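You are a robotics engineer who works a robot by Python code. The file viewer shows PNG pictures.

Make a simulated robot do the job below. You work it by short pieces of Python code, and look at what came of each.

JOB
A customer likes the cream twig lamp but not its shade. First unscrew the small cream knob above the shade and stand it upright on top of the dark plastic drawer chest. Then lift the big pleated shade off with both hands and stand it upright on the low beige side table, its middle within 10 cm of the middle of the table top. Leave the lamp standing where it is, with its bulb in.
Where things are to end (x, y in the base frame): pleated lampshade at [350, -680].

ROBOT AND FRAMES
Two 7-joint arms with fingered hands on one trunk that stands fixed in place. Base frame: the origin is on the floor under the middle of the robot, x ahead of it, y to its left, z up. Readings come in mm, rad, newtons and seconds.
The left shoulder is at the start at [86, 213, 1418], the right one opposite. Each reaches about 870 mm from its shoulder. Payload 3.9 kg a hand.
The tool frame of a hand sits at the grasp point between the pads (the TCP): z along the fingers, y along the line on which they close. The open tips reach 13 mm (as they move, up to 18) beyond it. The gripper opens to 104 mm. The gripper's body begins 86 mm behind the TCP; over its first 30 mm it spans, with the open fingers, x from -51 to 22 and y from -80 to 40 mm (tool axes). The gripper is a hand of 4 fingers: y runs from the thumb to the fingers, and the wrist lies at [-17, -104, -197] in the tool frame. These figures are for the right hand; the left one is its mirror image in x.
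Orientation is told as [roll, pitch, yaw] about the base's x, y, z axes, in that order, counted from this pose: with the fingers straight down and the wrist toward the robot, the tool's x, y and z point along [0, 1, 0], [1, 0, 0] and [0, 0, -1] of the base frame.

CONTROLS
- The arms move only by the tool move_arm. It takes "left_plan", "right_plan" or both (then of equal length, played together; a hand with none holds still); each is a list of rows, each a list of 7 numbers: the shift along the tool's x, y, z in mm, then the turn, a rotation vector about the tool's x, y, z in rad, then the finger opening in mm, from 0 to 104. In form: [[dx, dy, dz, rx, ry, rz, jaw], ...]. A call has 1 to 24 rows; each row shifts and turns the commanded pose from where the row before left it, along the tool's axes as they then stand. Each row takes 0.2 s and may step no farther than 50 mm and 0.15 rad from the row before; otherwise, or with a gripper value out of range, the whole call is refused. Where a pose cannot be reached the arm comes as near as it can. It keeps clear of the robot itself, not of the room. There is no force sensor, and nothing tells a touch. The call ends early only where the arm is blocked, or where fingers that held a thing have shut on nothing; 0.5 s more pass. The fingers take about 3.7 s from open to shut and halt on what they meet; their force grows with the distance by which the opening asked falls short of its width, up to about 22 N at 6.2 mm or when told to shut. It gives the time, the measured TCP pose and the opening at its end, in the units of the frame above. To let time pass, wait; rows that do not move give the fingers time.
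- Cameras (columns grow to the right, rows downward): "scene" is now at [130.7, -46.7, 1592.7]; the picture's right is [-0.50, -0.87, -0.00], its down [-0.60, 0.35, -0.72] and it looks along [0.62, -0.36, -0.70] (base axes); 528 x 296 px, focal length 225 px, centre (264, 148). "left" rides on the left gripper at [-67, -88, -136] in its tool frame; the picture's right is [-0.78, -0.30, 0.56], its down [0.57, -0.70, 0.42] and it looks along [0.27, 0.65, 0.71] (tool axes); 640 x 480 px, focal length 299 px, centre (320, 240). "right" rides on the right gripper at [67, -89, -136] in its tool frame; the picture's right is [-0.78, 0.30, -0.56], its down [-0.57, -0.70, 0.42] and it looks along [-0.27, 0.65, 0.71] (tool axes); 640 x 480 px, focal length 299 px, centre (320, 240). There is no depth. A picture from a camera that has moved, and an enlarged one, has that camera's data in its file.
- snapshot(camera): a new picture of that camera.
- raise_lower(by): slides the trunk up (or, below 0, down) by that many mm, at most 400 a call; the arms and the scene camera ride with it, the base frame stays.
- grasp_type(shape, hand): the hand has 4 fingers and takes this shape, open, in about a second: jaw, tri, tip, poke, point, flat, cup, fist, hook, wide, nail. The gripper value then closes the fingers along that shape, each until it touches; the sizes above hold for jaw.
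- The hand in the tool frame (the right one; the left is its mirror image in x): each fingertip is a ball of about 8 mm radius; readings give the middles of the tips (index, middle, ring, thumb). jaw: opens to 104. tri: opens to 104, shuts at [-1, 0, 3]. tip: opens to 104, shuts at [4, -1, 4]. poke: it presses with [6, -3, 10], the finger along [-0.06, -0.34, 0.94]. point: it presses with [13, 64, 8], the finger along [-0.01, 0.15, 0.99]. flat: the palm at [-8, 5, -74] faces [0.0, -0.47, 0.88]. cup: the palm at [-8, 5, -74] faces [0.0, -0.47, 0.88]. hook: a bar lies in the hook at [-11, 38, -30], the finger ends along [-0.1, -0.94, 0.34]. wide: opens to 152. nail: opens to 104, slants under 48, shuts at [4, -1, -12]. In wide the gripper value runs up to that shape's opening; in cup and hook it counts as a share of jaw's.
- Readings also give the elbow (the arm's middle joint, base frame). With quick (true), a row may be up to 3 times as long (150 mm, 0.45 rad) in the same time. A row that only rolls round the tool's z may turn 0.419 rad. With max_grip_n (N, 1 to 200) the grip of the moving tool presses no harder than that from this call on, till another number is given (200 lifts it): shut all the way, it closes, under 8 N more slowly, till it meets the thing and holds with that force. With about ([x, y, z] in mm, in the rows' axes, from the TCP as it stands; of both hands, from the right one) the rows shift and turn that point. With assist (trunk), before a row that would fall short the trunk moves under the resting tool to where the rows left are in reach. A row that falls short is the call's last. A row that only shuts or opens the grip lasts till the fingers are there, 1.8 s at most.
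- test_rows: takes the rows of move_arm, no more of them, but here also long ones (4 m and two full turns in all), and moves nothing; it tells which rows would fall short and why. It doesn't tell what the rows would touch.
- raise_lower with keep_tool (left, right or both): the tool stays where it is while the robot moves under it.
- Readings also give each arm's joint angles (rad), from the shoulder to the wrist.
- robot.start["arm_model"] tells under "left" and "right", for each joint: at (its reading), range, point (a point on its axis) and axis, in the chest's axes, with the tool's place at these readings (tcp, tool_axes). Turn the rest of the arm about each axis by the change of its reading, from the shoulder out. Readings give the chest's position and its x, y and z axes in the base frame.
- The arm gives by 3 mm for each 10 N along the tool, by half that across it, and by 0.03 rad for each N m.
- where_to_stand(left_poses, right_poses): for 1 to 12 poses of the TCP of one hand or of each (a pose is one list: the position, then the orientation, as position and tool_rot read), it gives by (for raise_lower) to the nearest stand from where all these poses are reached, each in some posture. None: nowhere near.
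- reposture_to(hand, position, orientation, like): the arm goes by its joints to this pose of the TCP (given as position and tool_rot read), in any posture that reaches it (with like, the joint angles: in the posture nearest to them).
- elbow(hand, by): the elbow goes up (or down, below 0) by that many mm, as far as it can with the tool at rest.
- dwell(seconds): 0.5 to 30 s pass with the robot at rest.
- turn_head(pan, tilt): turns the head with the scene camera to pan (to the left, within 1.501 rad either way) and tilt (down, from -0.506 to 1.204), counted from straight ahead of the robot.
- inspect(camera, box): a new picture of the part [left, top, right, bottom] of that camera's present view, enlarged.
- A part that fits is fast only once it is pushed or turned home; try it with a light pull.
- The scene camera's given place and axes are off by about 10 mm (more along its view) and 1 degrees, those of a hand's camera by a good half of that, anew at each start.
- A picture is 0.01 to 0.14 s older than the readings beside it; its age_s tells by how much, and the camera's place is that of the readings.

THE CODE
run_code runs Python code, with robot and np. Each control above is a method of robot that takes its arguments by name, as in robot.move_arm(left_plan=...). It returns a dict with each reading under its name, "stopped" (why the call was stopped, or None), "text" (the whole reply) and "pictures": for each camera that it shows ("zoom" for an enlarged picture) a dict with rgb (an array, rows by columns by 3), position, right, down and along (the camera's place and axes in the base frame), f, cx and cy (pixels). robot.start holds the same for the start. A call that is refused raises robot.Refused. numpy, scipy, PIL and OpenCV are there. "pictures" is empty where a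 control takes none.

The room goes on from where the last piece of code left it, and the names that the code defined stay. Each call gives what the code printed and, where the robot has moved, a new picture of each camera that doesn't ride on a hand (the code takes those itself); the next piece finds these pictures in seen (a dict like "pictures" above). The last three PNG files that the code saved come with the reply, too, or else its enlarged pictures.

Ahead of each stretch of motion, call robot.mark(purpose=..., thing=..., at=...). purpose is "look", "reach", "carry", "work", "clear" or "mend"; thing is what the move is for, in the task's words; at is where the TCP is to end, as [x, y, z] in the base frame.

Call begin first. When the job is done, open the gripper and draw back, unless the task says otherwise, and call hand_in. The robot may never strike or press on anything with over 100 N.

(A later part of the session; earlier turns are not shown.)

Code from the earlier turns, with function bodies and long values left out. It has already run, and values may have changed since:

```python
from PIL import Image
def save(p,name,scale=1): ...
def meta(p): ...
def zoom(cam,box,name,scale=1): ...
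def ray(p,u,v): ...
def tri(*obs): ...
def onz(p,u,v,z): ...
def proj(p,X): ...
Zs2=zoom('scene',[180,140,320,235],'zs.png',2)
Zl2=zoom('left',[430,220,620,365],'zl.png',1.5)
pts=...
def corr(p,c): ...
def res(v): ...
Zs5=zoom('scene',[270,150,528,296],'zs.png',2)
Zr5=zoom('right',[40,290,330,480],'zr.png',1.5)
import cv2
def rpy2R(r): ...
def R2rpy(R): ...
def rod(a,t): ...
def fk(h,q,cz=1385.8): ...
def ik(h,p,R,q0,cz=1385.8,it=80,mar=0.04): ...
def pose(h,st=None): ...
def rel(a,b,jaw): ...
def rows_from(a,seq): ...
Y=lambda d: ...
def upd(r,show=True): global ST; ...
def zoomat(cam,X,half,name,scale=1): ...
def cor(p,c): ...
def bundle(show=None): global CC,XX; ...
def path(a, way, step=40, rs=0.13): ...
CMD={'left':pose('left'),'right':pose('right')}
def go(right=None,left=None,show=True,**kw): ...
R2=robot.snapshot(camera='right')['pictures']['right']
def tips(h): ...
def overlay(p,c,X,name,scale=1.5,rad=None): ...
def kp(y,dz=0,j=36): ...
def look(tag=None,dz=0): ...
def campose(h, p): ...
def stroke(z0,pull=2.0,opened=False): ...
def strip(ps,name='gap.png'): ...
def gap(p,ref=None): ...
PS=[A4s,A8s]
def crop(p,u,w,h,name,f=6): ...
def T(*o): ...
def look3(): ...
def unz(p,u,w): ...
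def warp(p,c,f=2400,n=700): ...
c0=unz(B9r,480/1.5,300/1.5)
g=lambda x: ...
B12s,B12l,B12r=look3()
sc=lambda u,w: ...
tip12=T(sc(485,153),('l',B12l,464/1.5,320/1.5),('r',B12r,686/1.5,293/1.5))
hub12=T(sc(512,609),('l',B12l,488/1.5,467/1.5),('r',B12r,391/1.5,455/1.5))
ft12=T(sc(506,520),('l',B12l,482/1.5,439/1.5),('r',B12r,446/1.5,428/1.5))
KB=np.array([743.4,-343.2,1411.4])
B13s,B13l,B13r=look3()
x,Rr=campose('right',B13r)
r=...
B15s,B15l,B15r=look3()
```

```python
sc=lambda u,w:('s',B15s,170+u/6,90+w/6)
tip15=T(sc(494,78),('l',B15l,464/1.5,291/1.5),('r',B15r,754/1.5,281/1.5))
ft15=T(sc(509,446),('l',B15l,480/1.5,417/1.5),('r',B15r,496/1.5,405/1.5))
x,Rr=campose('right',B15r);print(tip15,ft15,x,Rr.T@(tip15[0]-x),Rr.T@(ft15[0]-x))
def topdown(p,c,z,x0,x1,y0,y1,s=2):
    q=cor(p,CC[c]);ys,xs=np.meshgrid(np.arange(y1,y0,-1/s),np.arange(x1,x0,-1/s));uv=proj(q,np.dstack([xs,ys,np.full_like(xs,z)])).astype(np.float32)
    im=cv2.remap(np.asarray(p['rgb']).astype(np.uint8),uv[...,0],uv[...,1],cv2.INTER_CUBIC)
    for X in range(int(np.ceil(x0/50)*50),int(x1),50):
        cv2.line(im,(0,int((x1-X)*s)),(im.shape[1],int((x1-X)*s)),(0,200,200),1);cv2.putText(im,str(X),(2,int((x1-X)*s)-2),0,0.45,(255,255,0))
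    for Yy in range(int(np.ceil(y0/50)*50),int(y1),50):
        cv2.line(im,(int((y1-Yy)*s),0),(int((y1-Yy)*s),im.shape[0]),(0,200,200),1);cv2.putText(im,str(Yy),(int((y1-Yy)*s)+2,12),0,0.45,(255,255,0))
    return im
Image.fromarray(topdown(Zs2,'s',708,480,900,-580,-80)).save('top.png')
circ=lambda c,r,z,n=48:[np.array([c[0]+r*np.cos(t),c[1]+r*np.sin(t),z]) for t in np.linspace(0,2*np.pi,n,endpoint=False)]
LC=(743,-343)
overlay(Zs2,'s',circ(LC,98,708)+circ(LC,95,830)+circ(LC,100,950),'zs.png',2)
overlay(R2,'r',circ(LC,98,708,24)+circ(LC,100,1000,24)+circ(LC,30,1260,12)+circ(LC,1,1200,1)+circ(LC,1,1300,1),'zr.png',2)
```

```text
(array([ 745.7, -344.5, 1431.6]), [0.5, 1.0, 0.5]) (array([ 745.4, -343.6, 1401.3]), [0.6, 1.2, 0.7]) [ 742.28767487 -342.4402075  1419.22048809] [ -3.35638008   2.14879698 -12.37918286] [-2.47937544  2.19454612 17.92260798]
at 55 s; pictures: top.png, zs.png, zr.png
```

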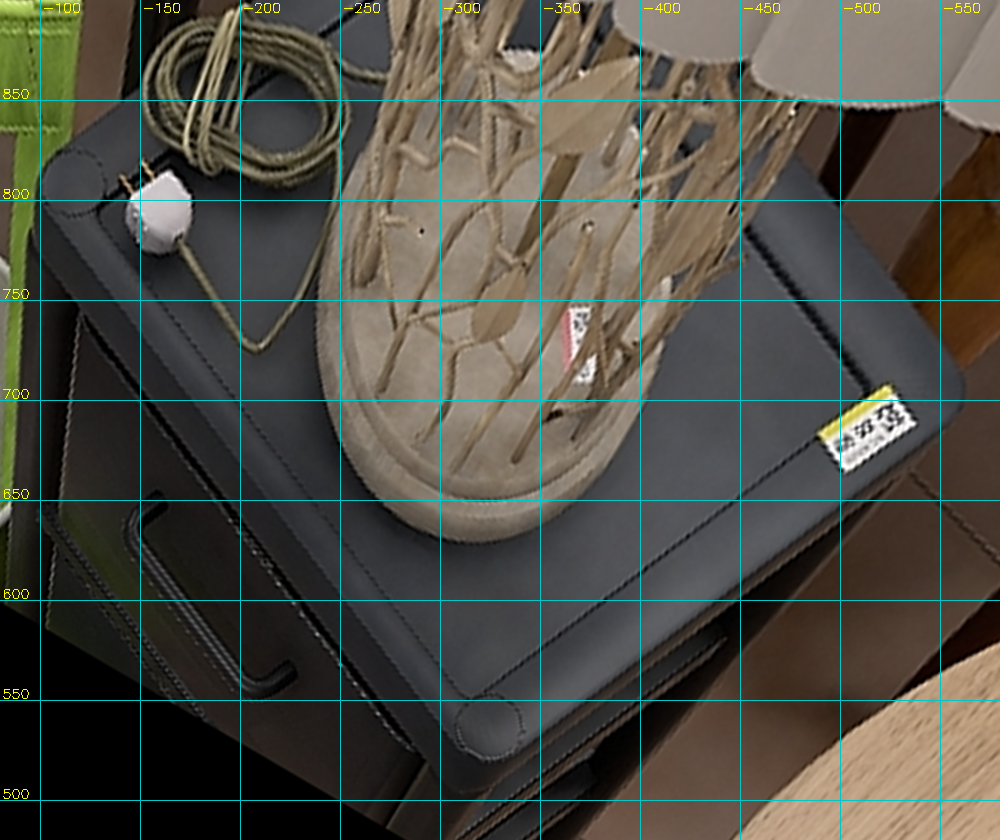

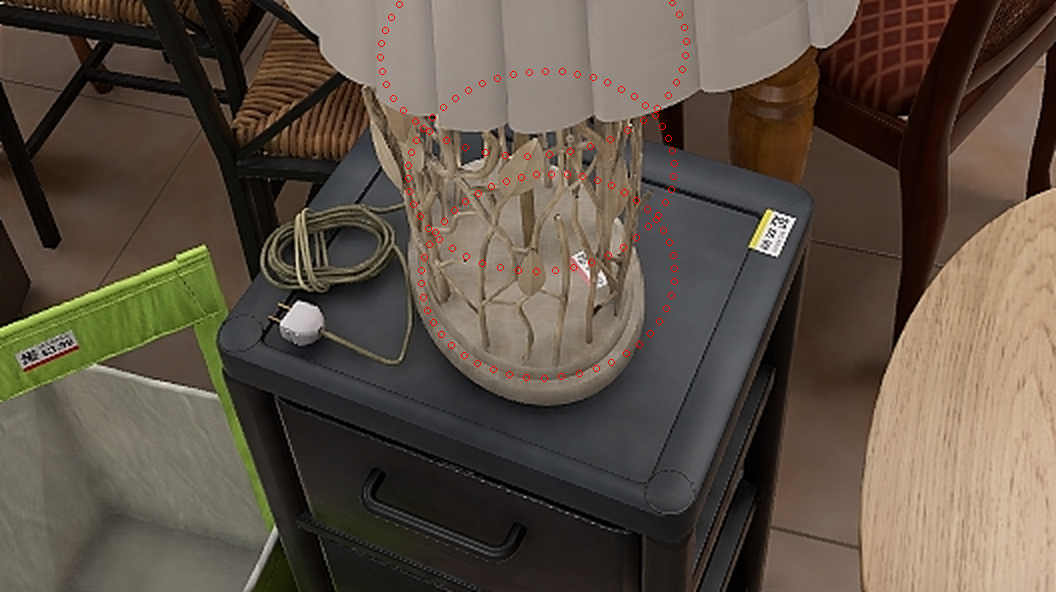

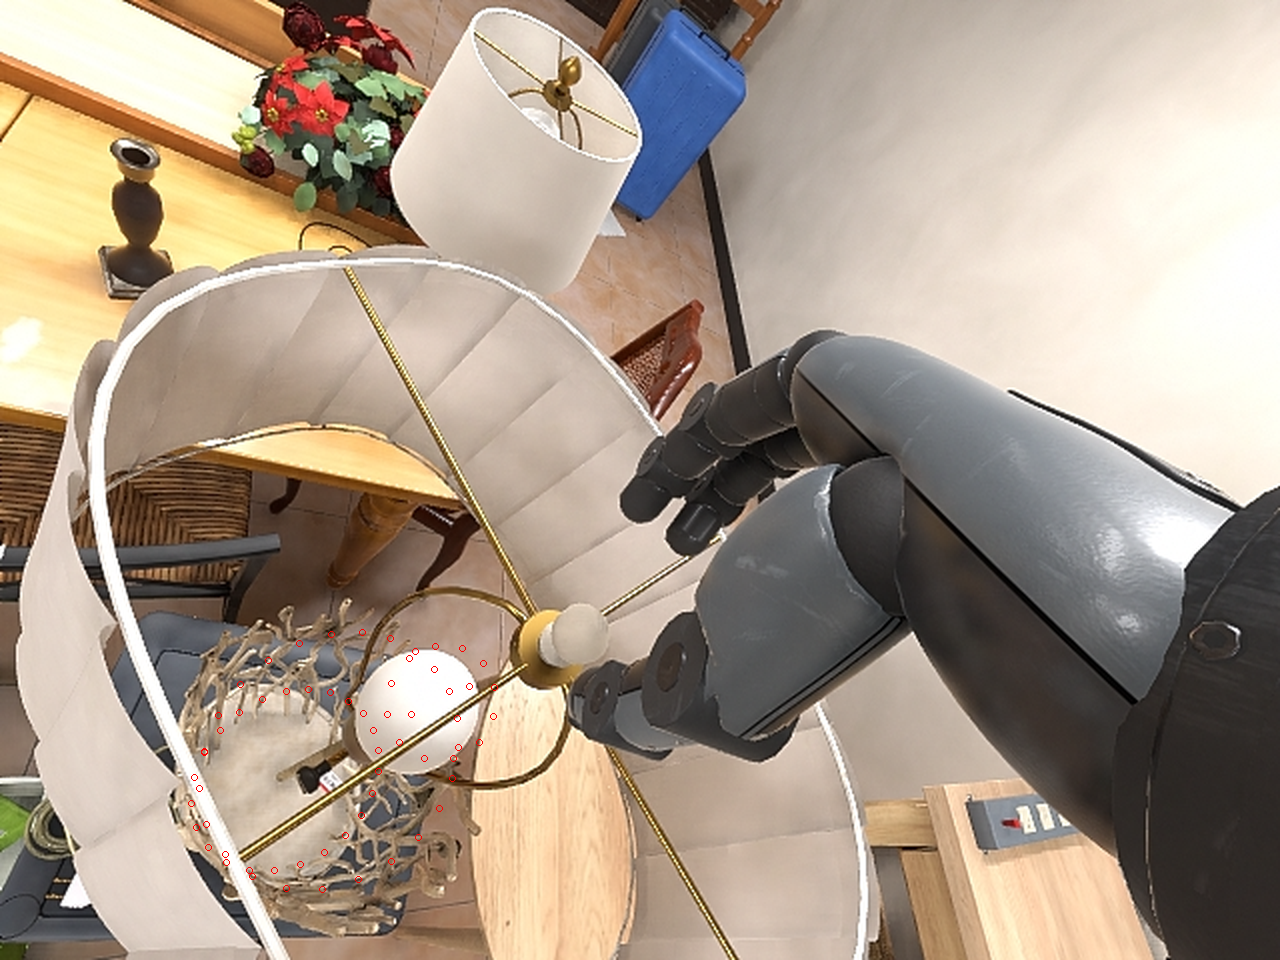

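```python
from scipy.interpolate import CubicSpline, PchipInterpolator
def spline(W,vmax=40,v0=8,acc=9,v1=8):
    # W: waypoints rows (x,y,z,extras...) -> evenly eased samples
    W=np.array(W,float);d=np.r_[0,np.cumsum(np.linalg.norm(np.diff(W[:,:3],axis=0),axis=1))]
    f=PchipInterpolator(d,W);t=np.linspace(0,d[-1],2000);Q=f(t);s=np.r_[0,np.cumsum(np.linalg.norm(np.diff(Q[:,:3],axis=0),axis=1))]
    for n in range(1,400):
        st=np.array([min(vmax,v0+acc*i,v1+acc*(n-1-i)) for i in range(n)],float)
        if st.sum()>=s[-1]:break
    return f(np.interp(np.cumsum(st)*s[-1]/st.sum(),s,t))
p0=CMD['right'][0]
W=spline([[*p0,27],[738,-343,1445,26],[700,-348,1462,23],[560,-372,1458,15],[455,-392,1400,8],[420,-400,1290,5],[415,-400,1150,5]],vmax=42)
seq=[(w[:3],Y(w[3]),8) for w in W];print(len(seq))
t=robot.test_rows(right_plan=rows_from(CMD['right'],seq));print(t['text'])
if t['text'].startswith('every'):
    robot.mark(purpose='carry',thing='small cream knob',at=[585,-335,730])
    r=go(right=seq)
    if not r['stopped']:
        r=upd(robot.raise_lower(by=-350));CMD['right']=(CMD['right'][0]+[0,0,-350],CMD['right'][1]);CMD['left']=(CMD['left'][0]+[0,0,-350],CMD['left'][1]);print(r['right_elbow'])
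    C1s=zoomat('scene',[650,-350,760],90,'zs.png',2);C1l=zoomat('left',[600,-350,740],100,'zl.png',1.5);C1r=robot.snapshot(camera='right')['pictures']['right'];save(C1r,'zr.png',2)
```

```text
19
every row is in reach
right fingertips at the last pose, as now bent (base frame): [[427.0, -392.0, 1147.0], [430.0, -410.0, 1147.0], [413.0, -431.0, 1215.0], [399.0, -404.0, 1149.0]]
{'stopped': None, 't': 59.4, 'left_position': [437.3, -41.8, 1713.4], 'left_tool_rot': [0.0, -0.001, 0.0], 'left_grip_width': 103.7, 'right_position': [415.5, -402.4, 1151.9], 'right_tool_rot': [0.004, 0.004, 0.092], 'right_grip_width': 12.3, 'chest position': [0.4, -0.7, 1487.3]}
right err [ 0.5 -2.4  1.9] [0.004 0.004 0.005]
{'stopped': None, 't': 64.2, 'left_position': [435.3, -41.0, 1365.0], 'left_tool_rot': [0.0, -0.001, 0.0], 'left_grip_width': 103.7, 'right_position': [415.2, -401.4, 801.9], 'right_tool_rot': [0.002, 0.002, 0.094], 'right_grip_width': 15.9, 'chest position': [1.0, 0.1, 1137.0]}
[70.5, -497.5, 1234.0]
at 64 s; pictures: scene, zs.png, zl.png, zr.png
```

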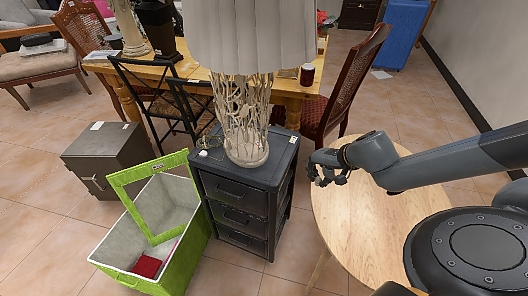

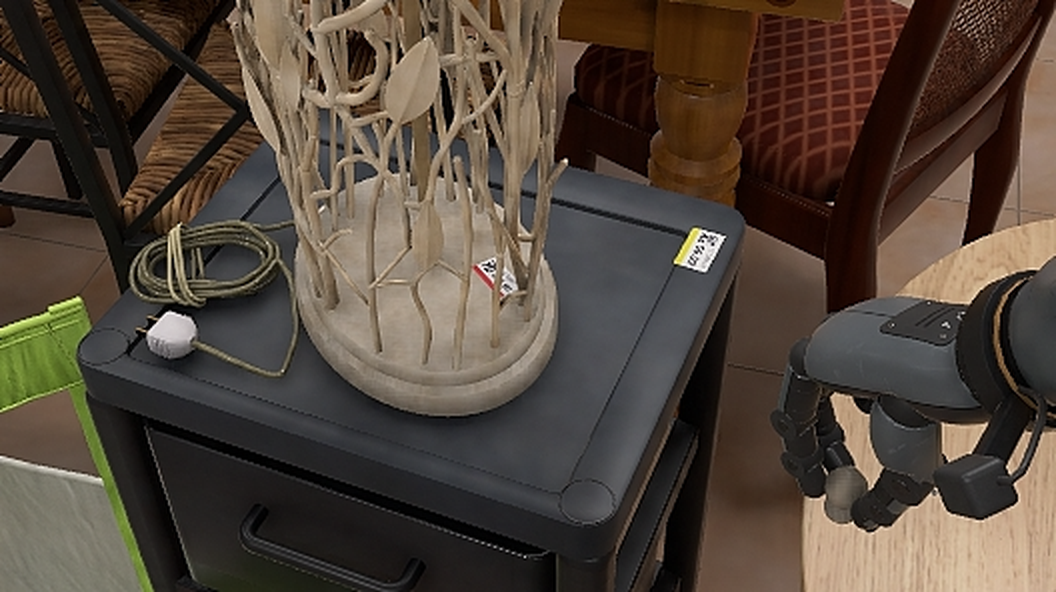

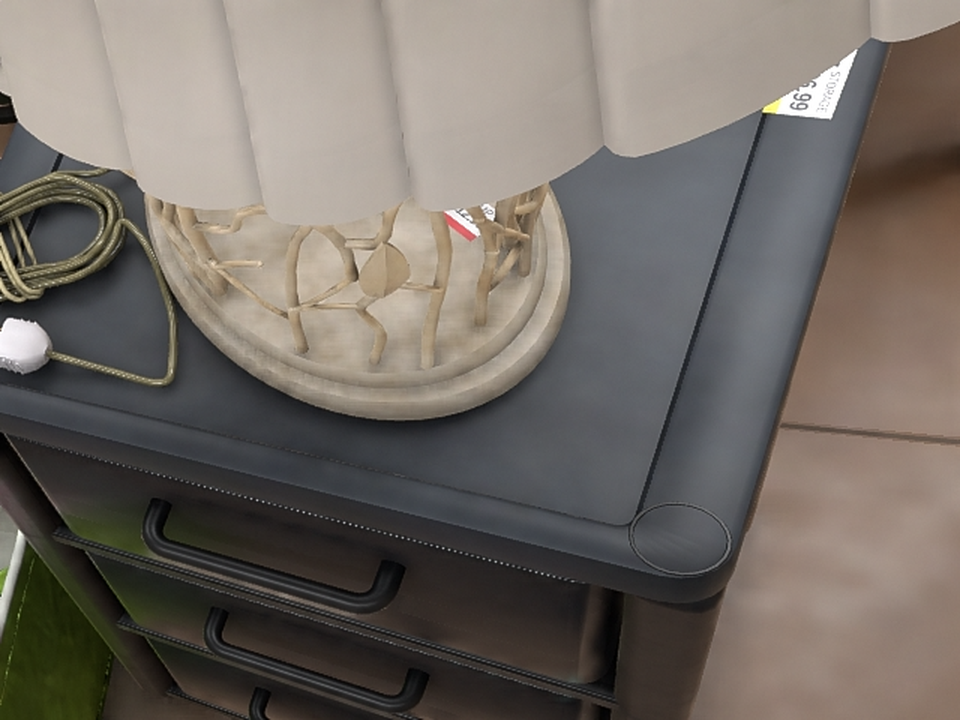

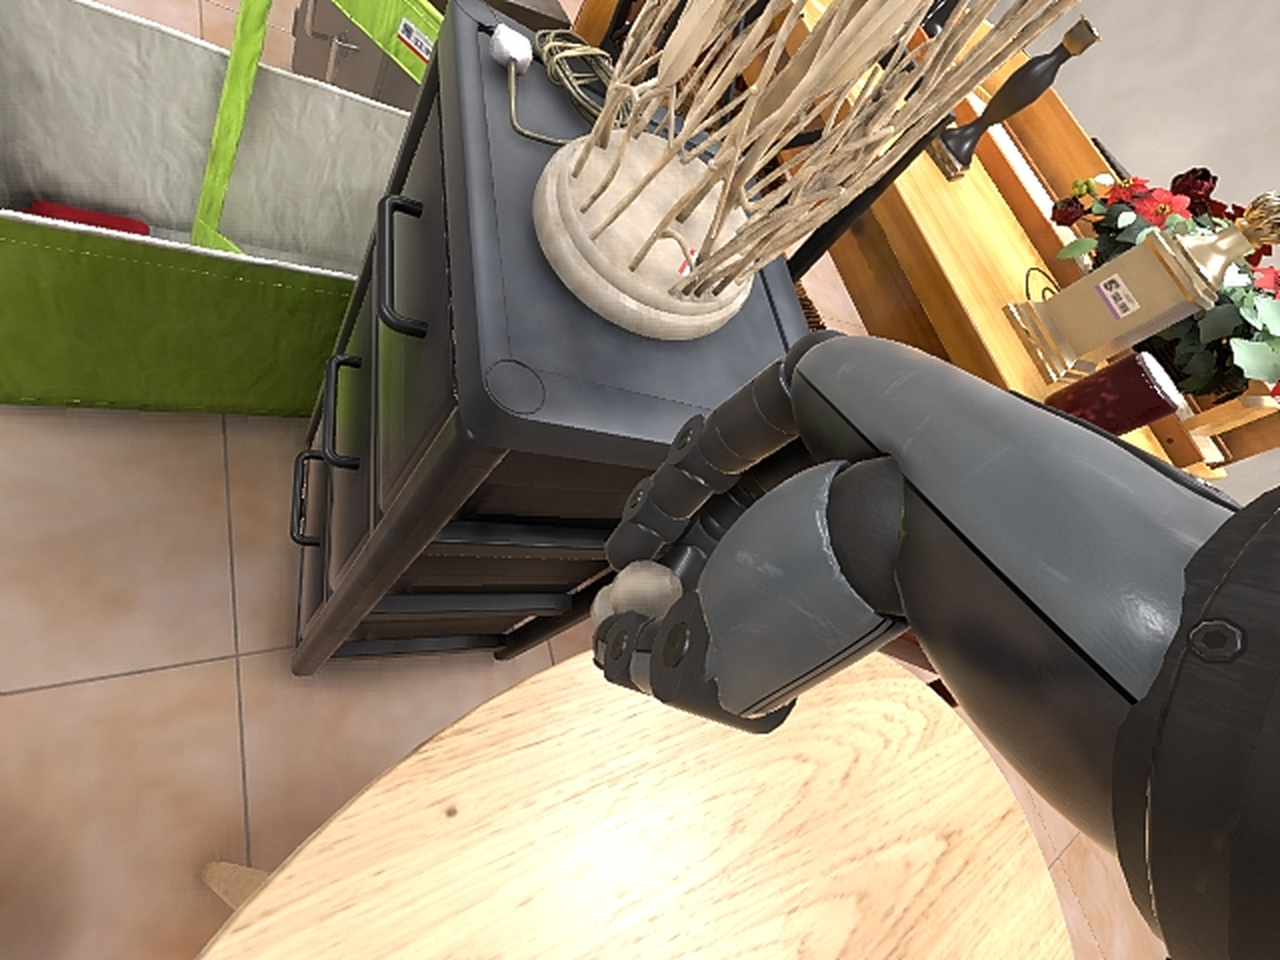

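```python
pts['nrc']+=[('s',C1s,587/2,501/2),('l',C1l,680/1.5,539/1.5),('r',C1r,515/2,386.5/2)]
pts['nlc']+=[('s',C1s,103/2,346/2)]
pts['label']+=[('s',C1s,700/2,250/2)]
pts['knot']=[('s',Zs5,190/2,398/2),('r',Zr5,322/1.5,415/1.5),('r',C1r,451/2,812/2)]
pts['cord']=[('s',Zs2,398/2,362/2),('l',Zl2,303/1.5,295/1.5),('s',C1s,280/2,373/2),('l',C1l,168/1.5,381/1.5),('r',C1r,515/2,124/2)]
pts['twig']=[('s',C1s,564/2,161/2),('s',Zs2,650/2,193/2)]
pts['leaf']=[('s',C1s,429/2,38/2),('s',Zs2,535/2,138/2)]
bundle()
Image.fromarray(topdown(C1s,'s',XX['nrc'][2]-2,480,900,-580,-80)).save('top.png')
C2s=zoomat('scene',[700,-350,900],150,None)
a=np.radians(-11.3);U=np.array([np.cos(a),np.sin(a),0]);V=np.array([-np.sin(a),np.cos(a),0])
ell=lambda c,A,B,z,n=48:[np.array([c[0],c[1],z])+A*np.cos(t)*U+B*np.sin(t)*V for t in np.linspace(0,2*np.pi,n,endpoint=False)]
overlay(C2s,'s',ell((743,-330),115,85,708)+ell((743,-333),110,80,850)+ell((743,-336),120,85,1000),'zs.png',2.5)
C2r=zoomat('right',pose('right')[0]-[0,0,5],53,None)
a=warp(B15r,c0);b=warp(C2r,c0);Image.fromarray(np.hstack([a,b])).save('cmp.png')
```

```text
{'s': [6.7132, 0.7489, 12.426, 0.0054, -0.0032, 0.006], 'l': [1.8593, 1.4643, -2.8411, 0.0025, -0.0025, -0.0064], 'r': [0.47, -0.6333, -8.2787, -0.0027, 0.0049, 0.0086]} 15.778864626890561
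far [ 920.9 -378.3 1395.5] [2.6 1.5 1.8]
right [ 720.8 -453.6 1396.1] [1.  1.2 1.2]
near [ 568.9 -307.9 1396.9] [2.3 1.4 2.3]
left [ 765.2 -232.6 1395.8] [1.5 1.2 1.3]
tip [ 743.3 -342.8 1426.9] [0.9 0.8 0.9]
hub [ 743.2 -342.8 1390.3] [0.9 0.8 0.9]
nrc [ 536.2 -325.8  705. ] [1.8 1.1 2.4]
nlc [ 807.2 -116.6  707.1] [3.1 1.4 3.6]
label [ 685.9 -514.2  705.6] [2.5 1.7 3.6]
plug [ 786.1 -159.7  714.5] [ 8.7  2.6 16. ]
safelabel [1569.8  141.9  437.8] [25.1  6.1 23.6]
n0 [ 501.5 -372.2 1130.3] [1.7 1.4 3.1]
n1 [ 502.9 -311.9 1131.4] [1.7 1.2 3. ]
n2 [ 513.5 -261.8 1131.3] [1.8 1.2 3. ]
n3 [ 526.9 -226.2 1132.4] [1.9 1.2 3. ]
n4 [ 547.3 -201.3 1134.5] [1.9 1.2 2.9]
knot [ 371.8 -432.1  623.5] [1.8 1.9 5.9]
cord [ 723.3 -207.8  708.1] [2.1 1.2 2.1]
twig [ 667.2 -387.4  847.8] [5.1 3.2 5.5]
leaf [ 643.9 -293.3  976.8] [4.1 2.1 3.5]
at 64 s; pictures: top.png, zs.png, cmp.png
```

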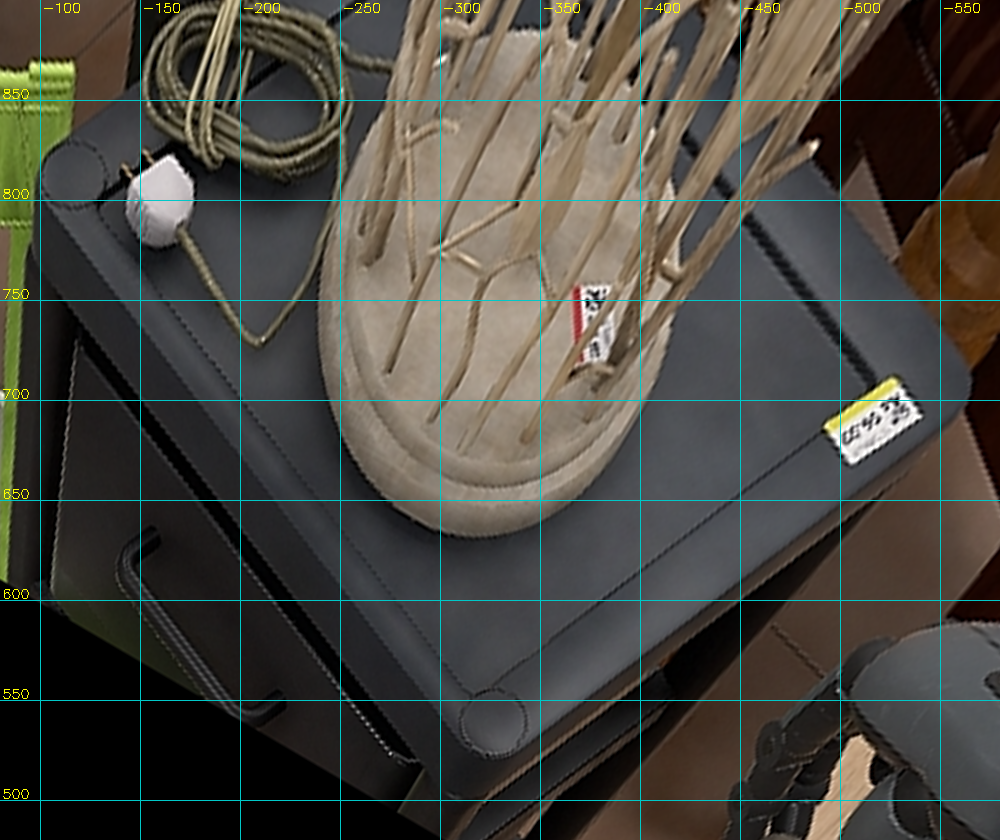

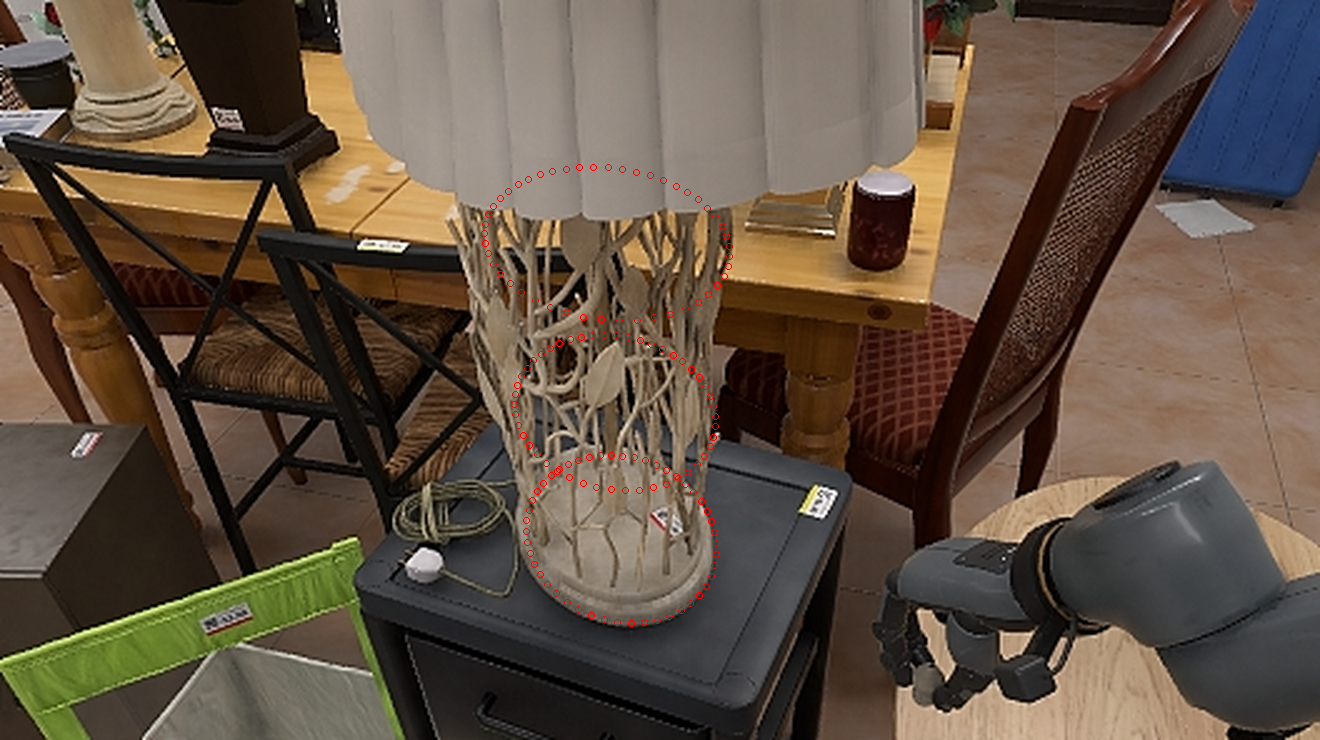

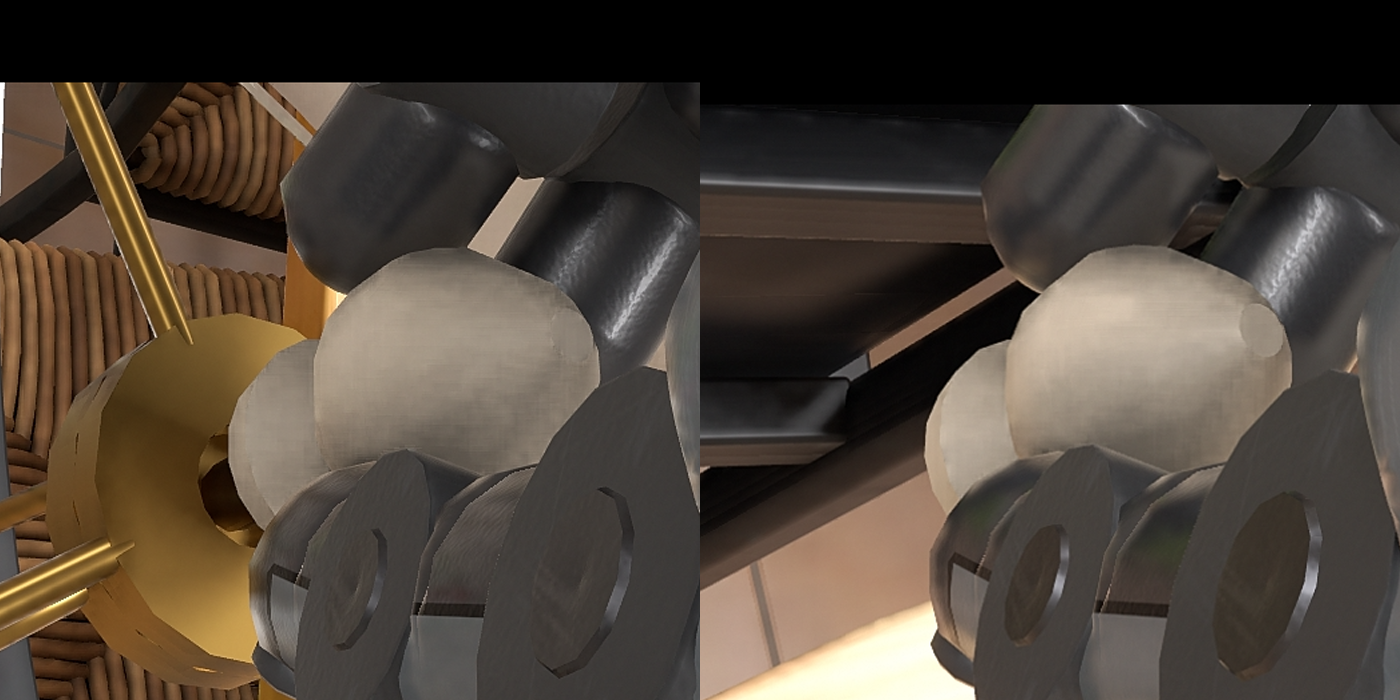

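```python
CMD['right']=(CMD['right'][0]+[0.3,-1.5,1.7],CMD['right'][1])
p0=CMD['right'][0];KP=np.array([582,-335,727.])
W=spline([[*p0,5],[520,-355,785,5],[574,-337,758,5],[582,-335,738,5]],vmax=36,v1=5,acc=8)
seq=[(w[:3],Y(w[3]),8) for w in W];print(len(seq))
t=robot.test_rows(right_plan=rows_from(CMD['right'],seq+[(KP,Y(5),8)]));print(t['text'])
if t['text'].startswith('every'):
    robot.mark(purpose='carry',thing='small cream knob',at=KP.tolist())
    r=go(right=seq);print(r['right_elbow'])
    D1s=zoomat('scene',KP,44,'zs.png',2);D1l=zoomat('left',KP,53,'zl.png',1.5);D1r=zoomat('right',KP+[-15,0,-5],110,'zr.png',1.5)
```

```text
10
every row is in reach
right fingertips at the last pose, as now bent (base frame): [[594.0, -325.0, 722.0], [595.0, -344.0, 723.0], [580.0, -364.0, 790.0], [565.0, -335.0, 724.0]]
{'stopped': None, 't': 66.5, 'left_position': [436.1, -41.6, 1364.3], 'left_tool_rot': [0.0, -0.001, 0.0], 'left_grip_width': 103.7, 'right_position': [581.3, -335.4, 737.9], 'right_tool_rot': [0.001, 0.003, 0.092], 'right_grip_width': 15.9, 'chest position': [0.8, -0.5, 1139.6]}
right err [-0.7 -0.4 -0.1] [0.001 0.003 0.005]
[221.6, -477.7, 1142.0]
at 67 s; pictures: scene, zs.png, zl.png, zr.png
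```

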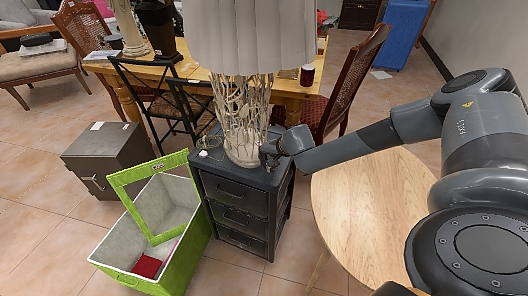

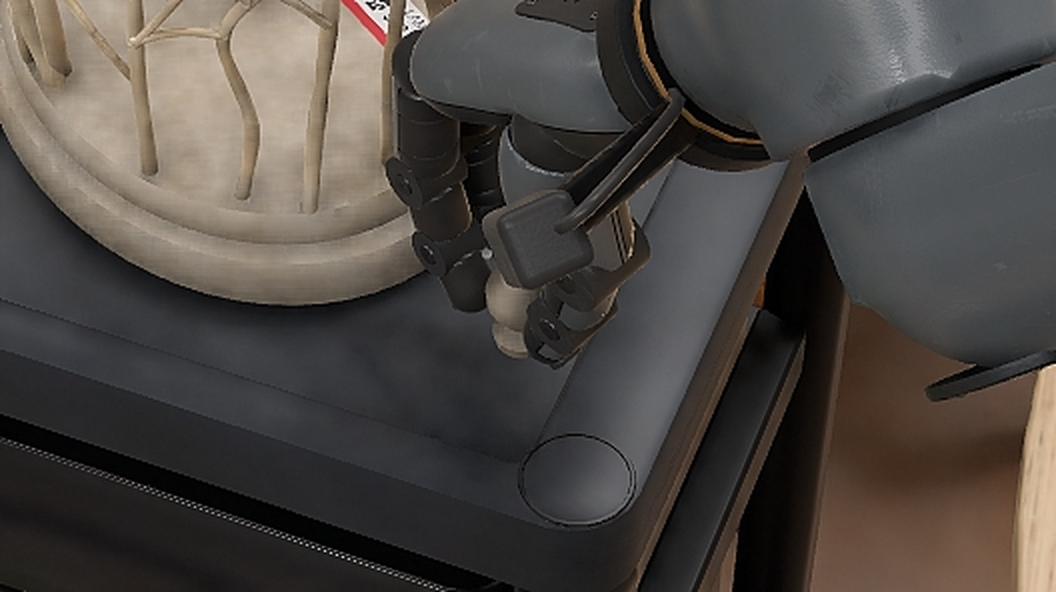

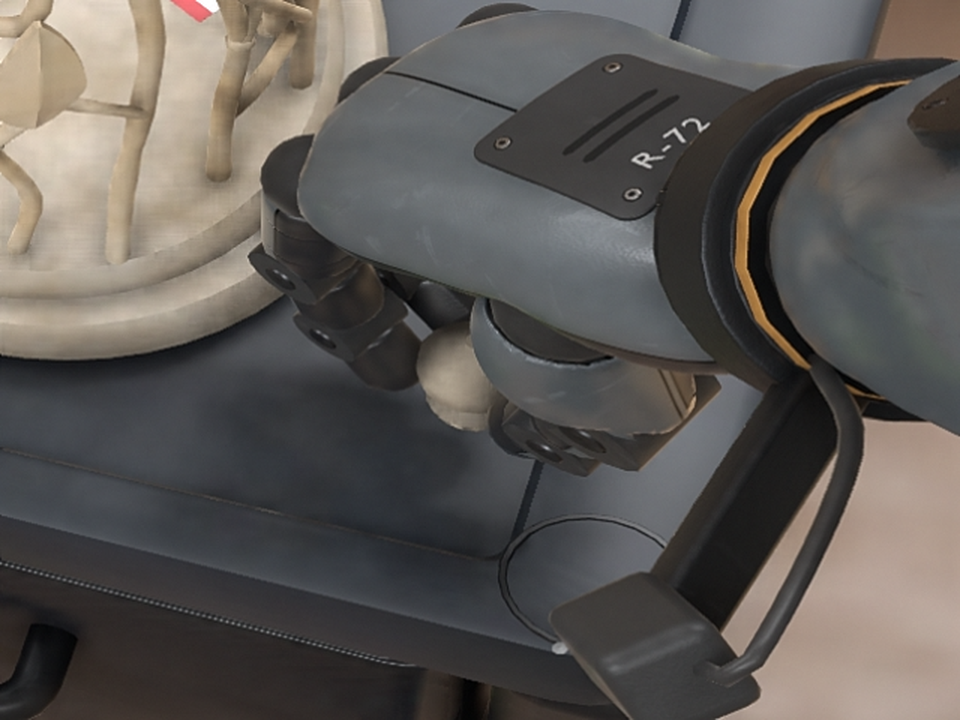

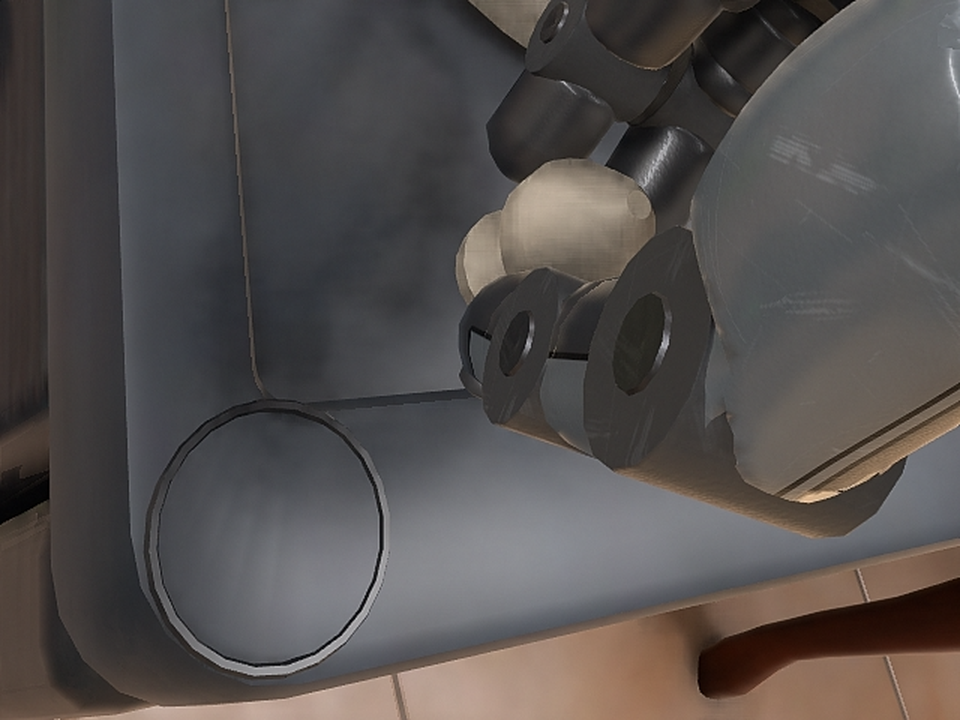

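```python
pts['nrc']+=[('s',D1s,577/2,479/2),('r',D1r,267/1.5,537/1.5)]
bundle(['nrc','cord','knot','tip'])
KP=np.array([584,-321,726.5])
r=go(right=[(np.array(p,float),Y(5),8) for p in([583,-329,736],[584,-323,733],[584,-321,730],[584,-321,728],KP)])
D2s=zoomat('scene',KP,44,'zs.png',2);D2r=zoomat('right',KP+[-15,-14,-5],110,'zr.png',1.5);D2z=zoomat('right',pose('right')[0]-[0,0,5],53,None)
Image.fromarray(np.hstack([warp(C2r,c0),warp(D2z,c0)])).save('cmp.png');print(campose('right',D2z)[0])
```

```text
{'s': [6.8798, 0.708, 12.2958, 0.0052, -0.003, 0.0054], 'l': [1.7048, 1.4042, -2.954, 0.0021, -0.0019, -0.0066], 'r': [0.5691, -0.8101, -8.3169, -0.0031, 0.0048, 0.0086]} 16.091380340406435
tip [ 743.2 -342.9 1426.9] [0.8 0.8 0.8]
nrc [ 535.5 -326.   705.9] [1.4 1.  2.1]
knot [ 371.4 -432.   624.4] [1.6 1.9 5.7]
cord [ 722.6 -208.1  708.4] [1.8 1.  2. ]
{'stopped': None, 't': 68.0, 'left_position': [436.0, -41.6, 1364.3], 'left_tool_rot': [0.0, -0.001, 0.0], 'left_grip_width': 103.7, 'right_position': [583.5, -320.6, 725.2], 'right_tool_rot': [0.001, 0.003, 0.092], 'right_grip_width': 15.9, 'chest position': [0.7, -0.5, 1139.6]}
right err [-0.5  0.4 -1.3] [0.001 0.003 0.005]
[ 584.14598988 -319.6513368   725.11255954]
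at 68 s; pictures: scene, zs.png, zr.png, cmp.png
```

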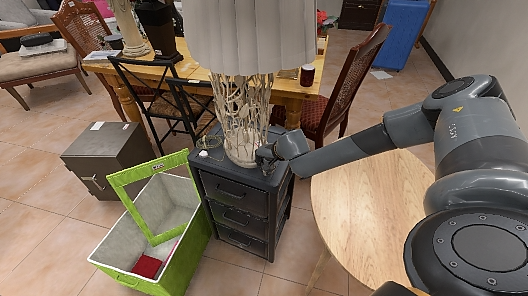

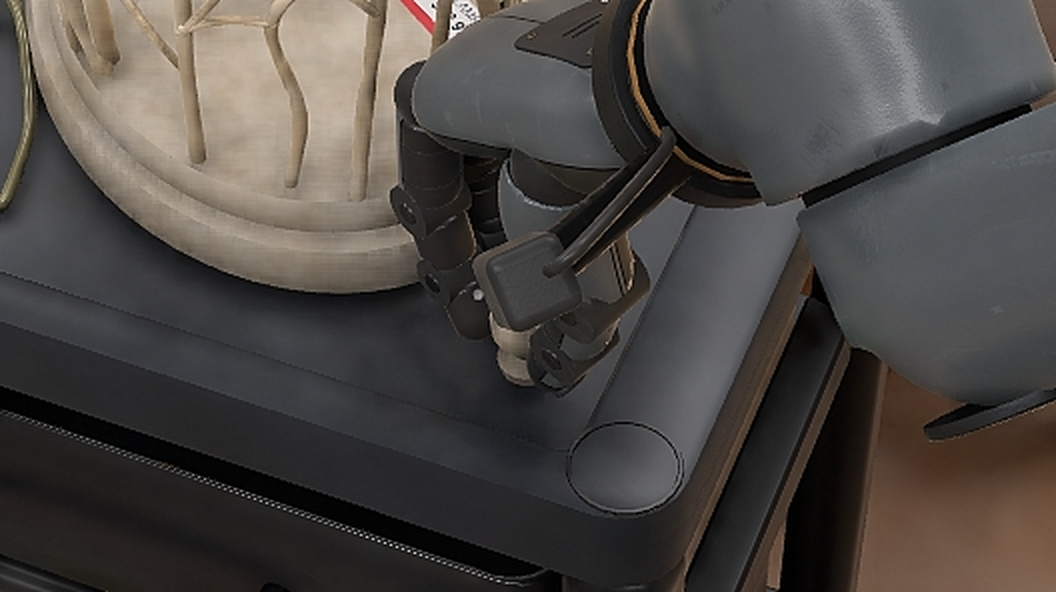

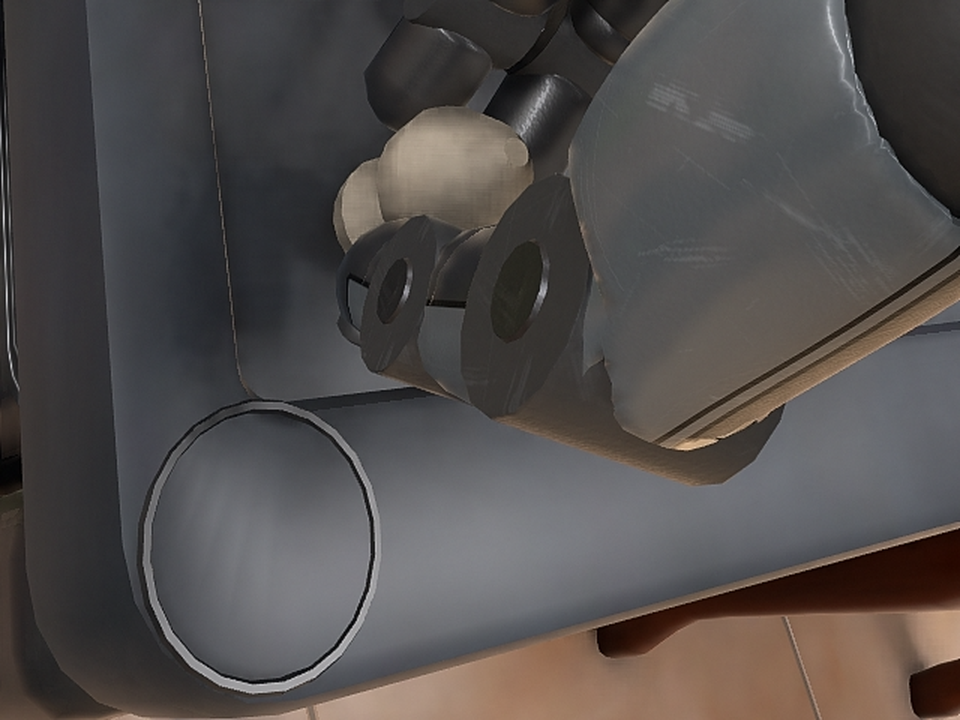

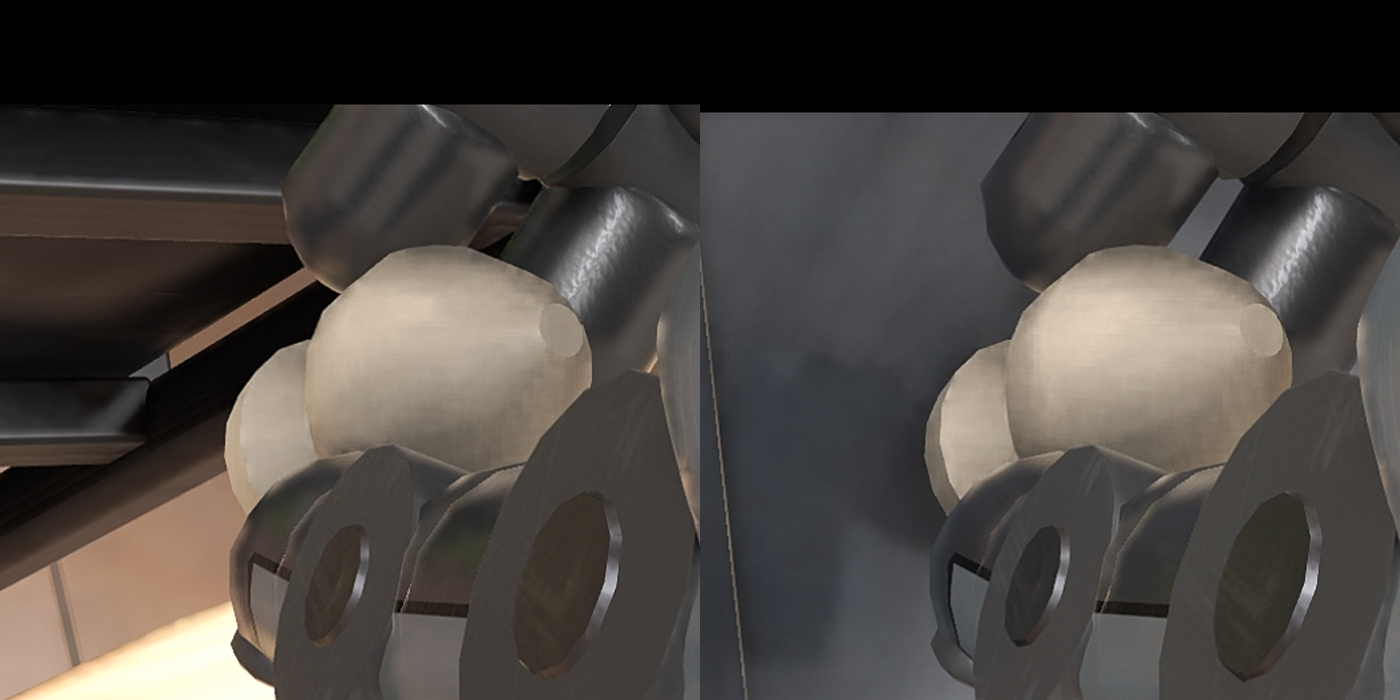

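```python
KP=KP+[0,0,-2.2]
r=go(right=[(KP+[0,0,1],Y(5),8),(KP,Y(5),8)]);print(r['right_fingertips'])
D3r=zoomat('right',KP+[-15,-14,-5],110,'zr.png',1.5);D3z=zoomat('right',pose('right')[0]-[0,0,5],53,None)
g=lambda x:cv2.cvtColor(x,cv2.COLOR_RGB2GRAY)
a=warp(D2z,c0);b=warp(D3z,c0);Image.fromarray(np.hstack([b,np.dstack([g(a),g(b),g(b)])])).save('cmp.png');print(campose('right',D3z)[0])
```

```text
{'stopped': None, 't': 68.9, 'left_position': [436.0, -41.5, 1364.3], 'left_tool_rot': [0.0, -0.001, 0.0], 'left_grip_width': 103.7, 'right_position': [583.5, -321.4, 723.3], 'right_tool_rot': [0.001, 0.003, 0.092], 'right_grip_width': 15.3, 'chest position': [0.7, -0.4, 1139.6]}
right err [-0.5 -0.4 -1. ] [0.001 0.003 0.005]
[[7.8, 14.0, 3.9], [-10.7, 13.2, 4.1], [-29.9, -4.3, -64.6], [0.1, -16.4, 1.9]]
[ 583.27413547 -319.33714147  723.77055097]
at 69 s; pictures: scene, zr.png, cmp.png
```

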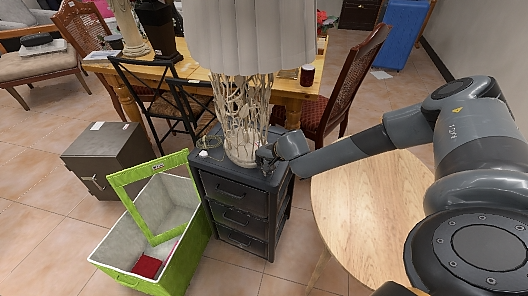

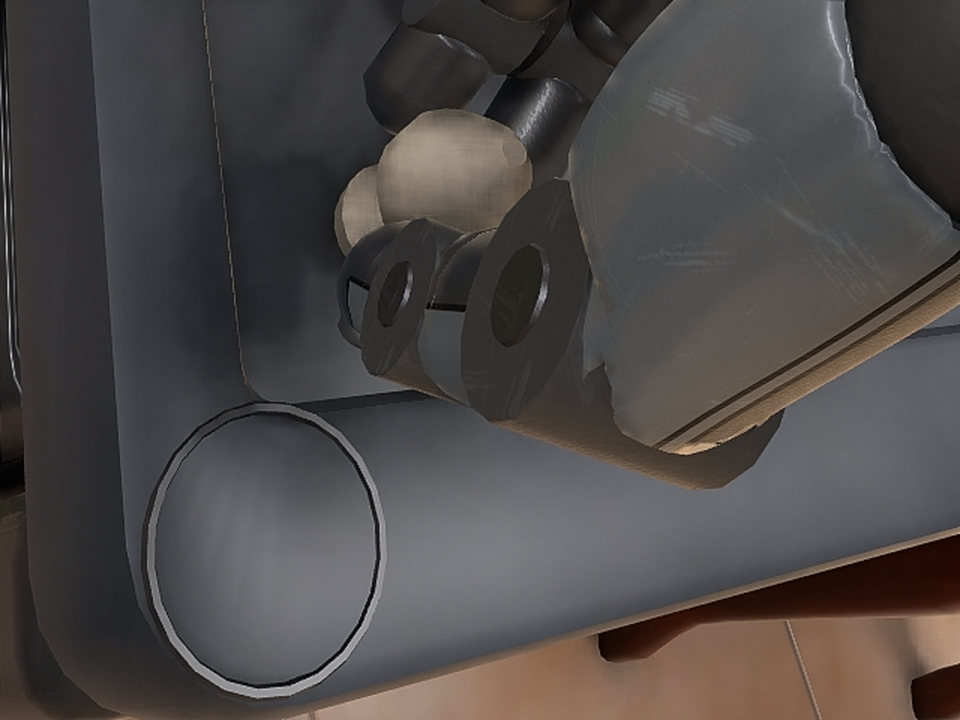

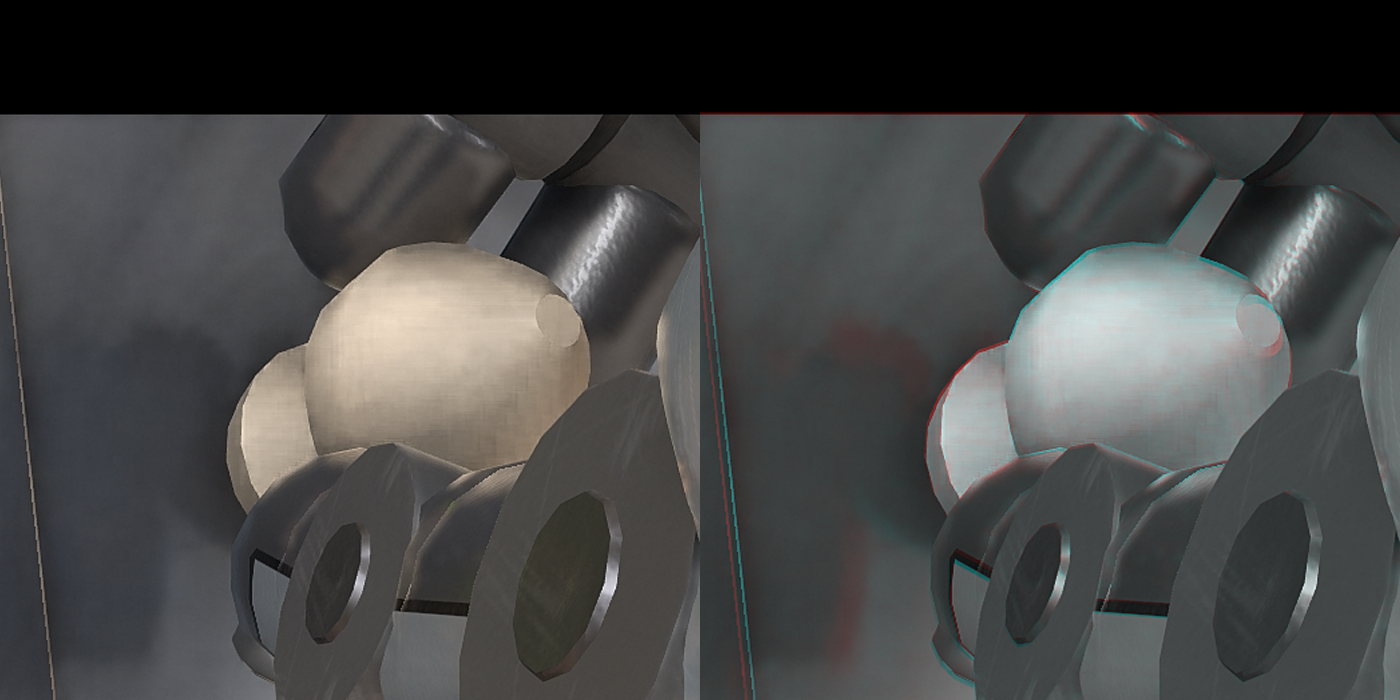

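```python
robot.mark(purpose='clear',thing='small cream knob',at=[430,-400,850])
r=go(right=[(KP,Y(5),32)]);print(r['right_fingertips'])
D4r=zoomat('right',KP+[-15,-14,-5],110,'zr.png',1.5);D4s=zoomat('scene',KP,44,'zs.png',2)
```

```text
{'stopped': None, 't': 70.3, 'left_position': [436.0, -41.5, 1364.3], 'left_tool_rot': [0.0, -0.001, 0.0], 'left_grip_width': 103.7, 'right_position': [583.6, -321.4, 723.4], 'right_tool_rot': [0.001, 0.003, 0.092], 'right_grip_width': 31.9, 'chest position': [0.7, -0.5, 1139.6]}
right err [-0.4 -0.4 -0.9] [0.001 0.003 0.005]
[[9.3, 24.1, 4.5], [-11.8, 23.8, 3.7], [-30.1, -6.6, -54.9], [0.6, -25.2, 3.0]]
at 70 s; pictures: scene, zr.png, zs.png
```

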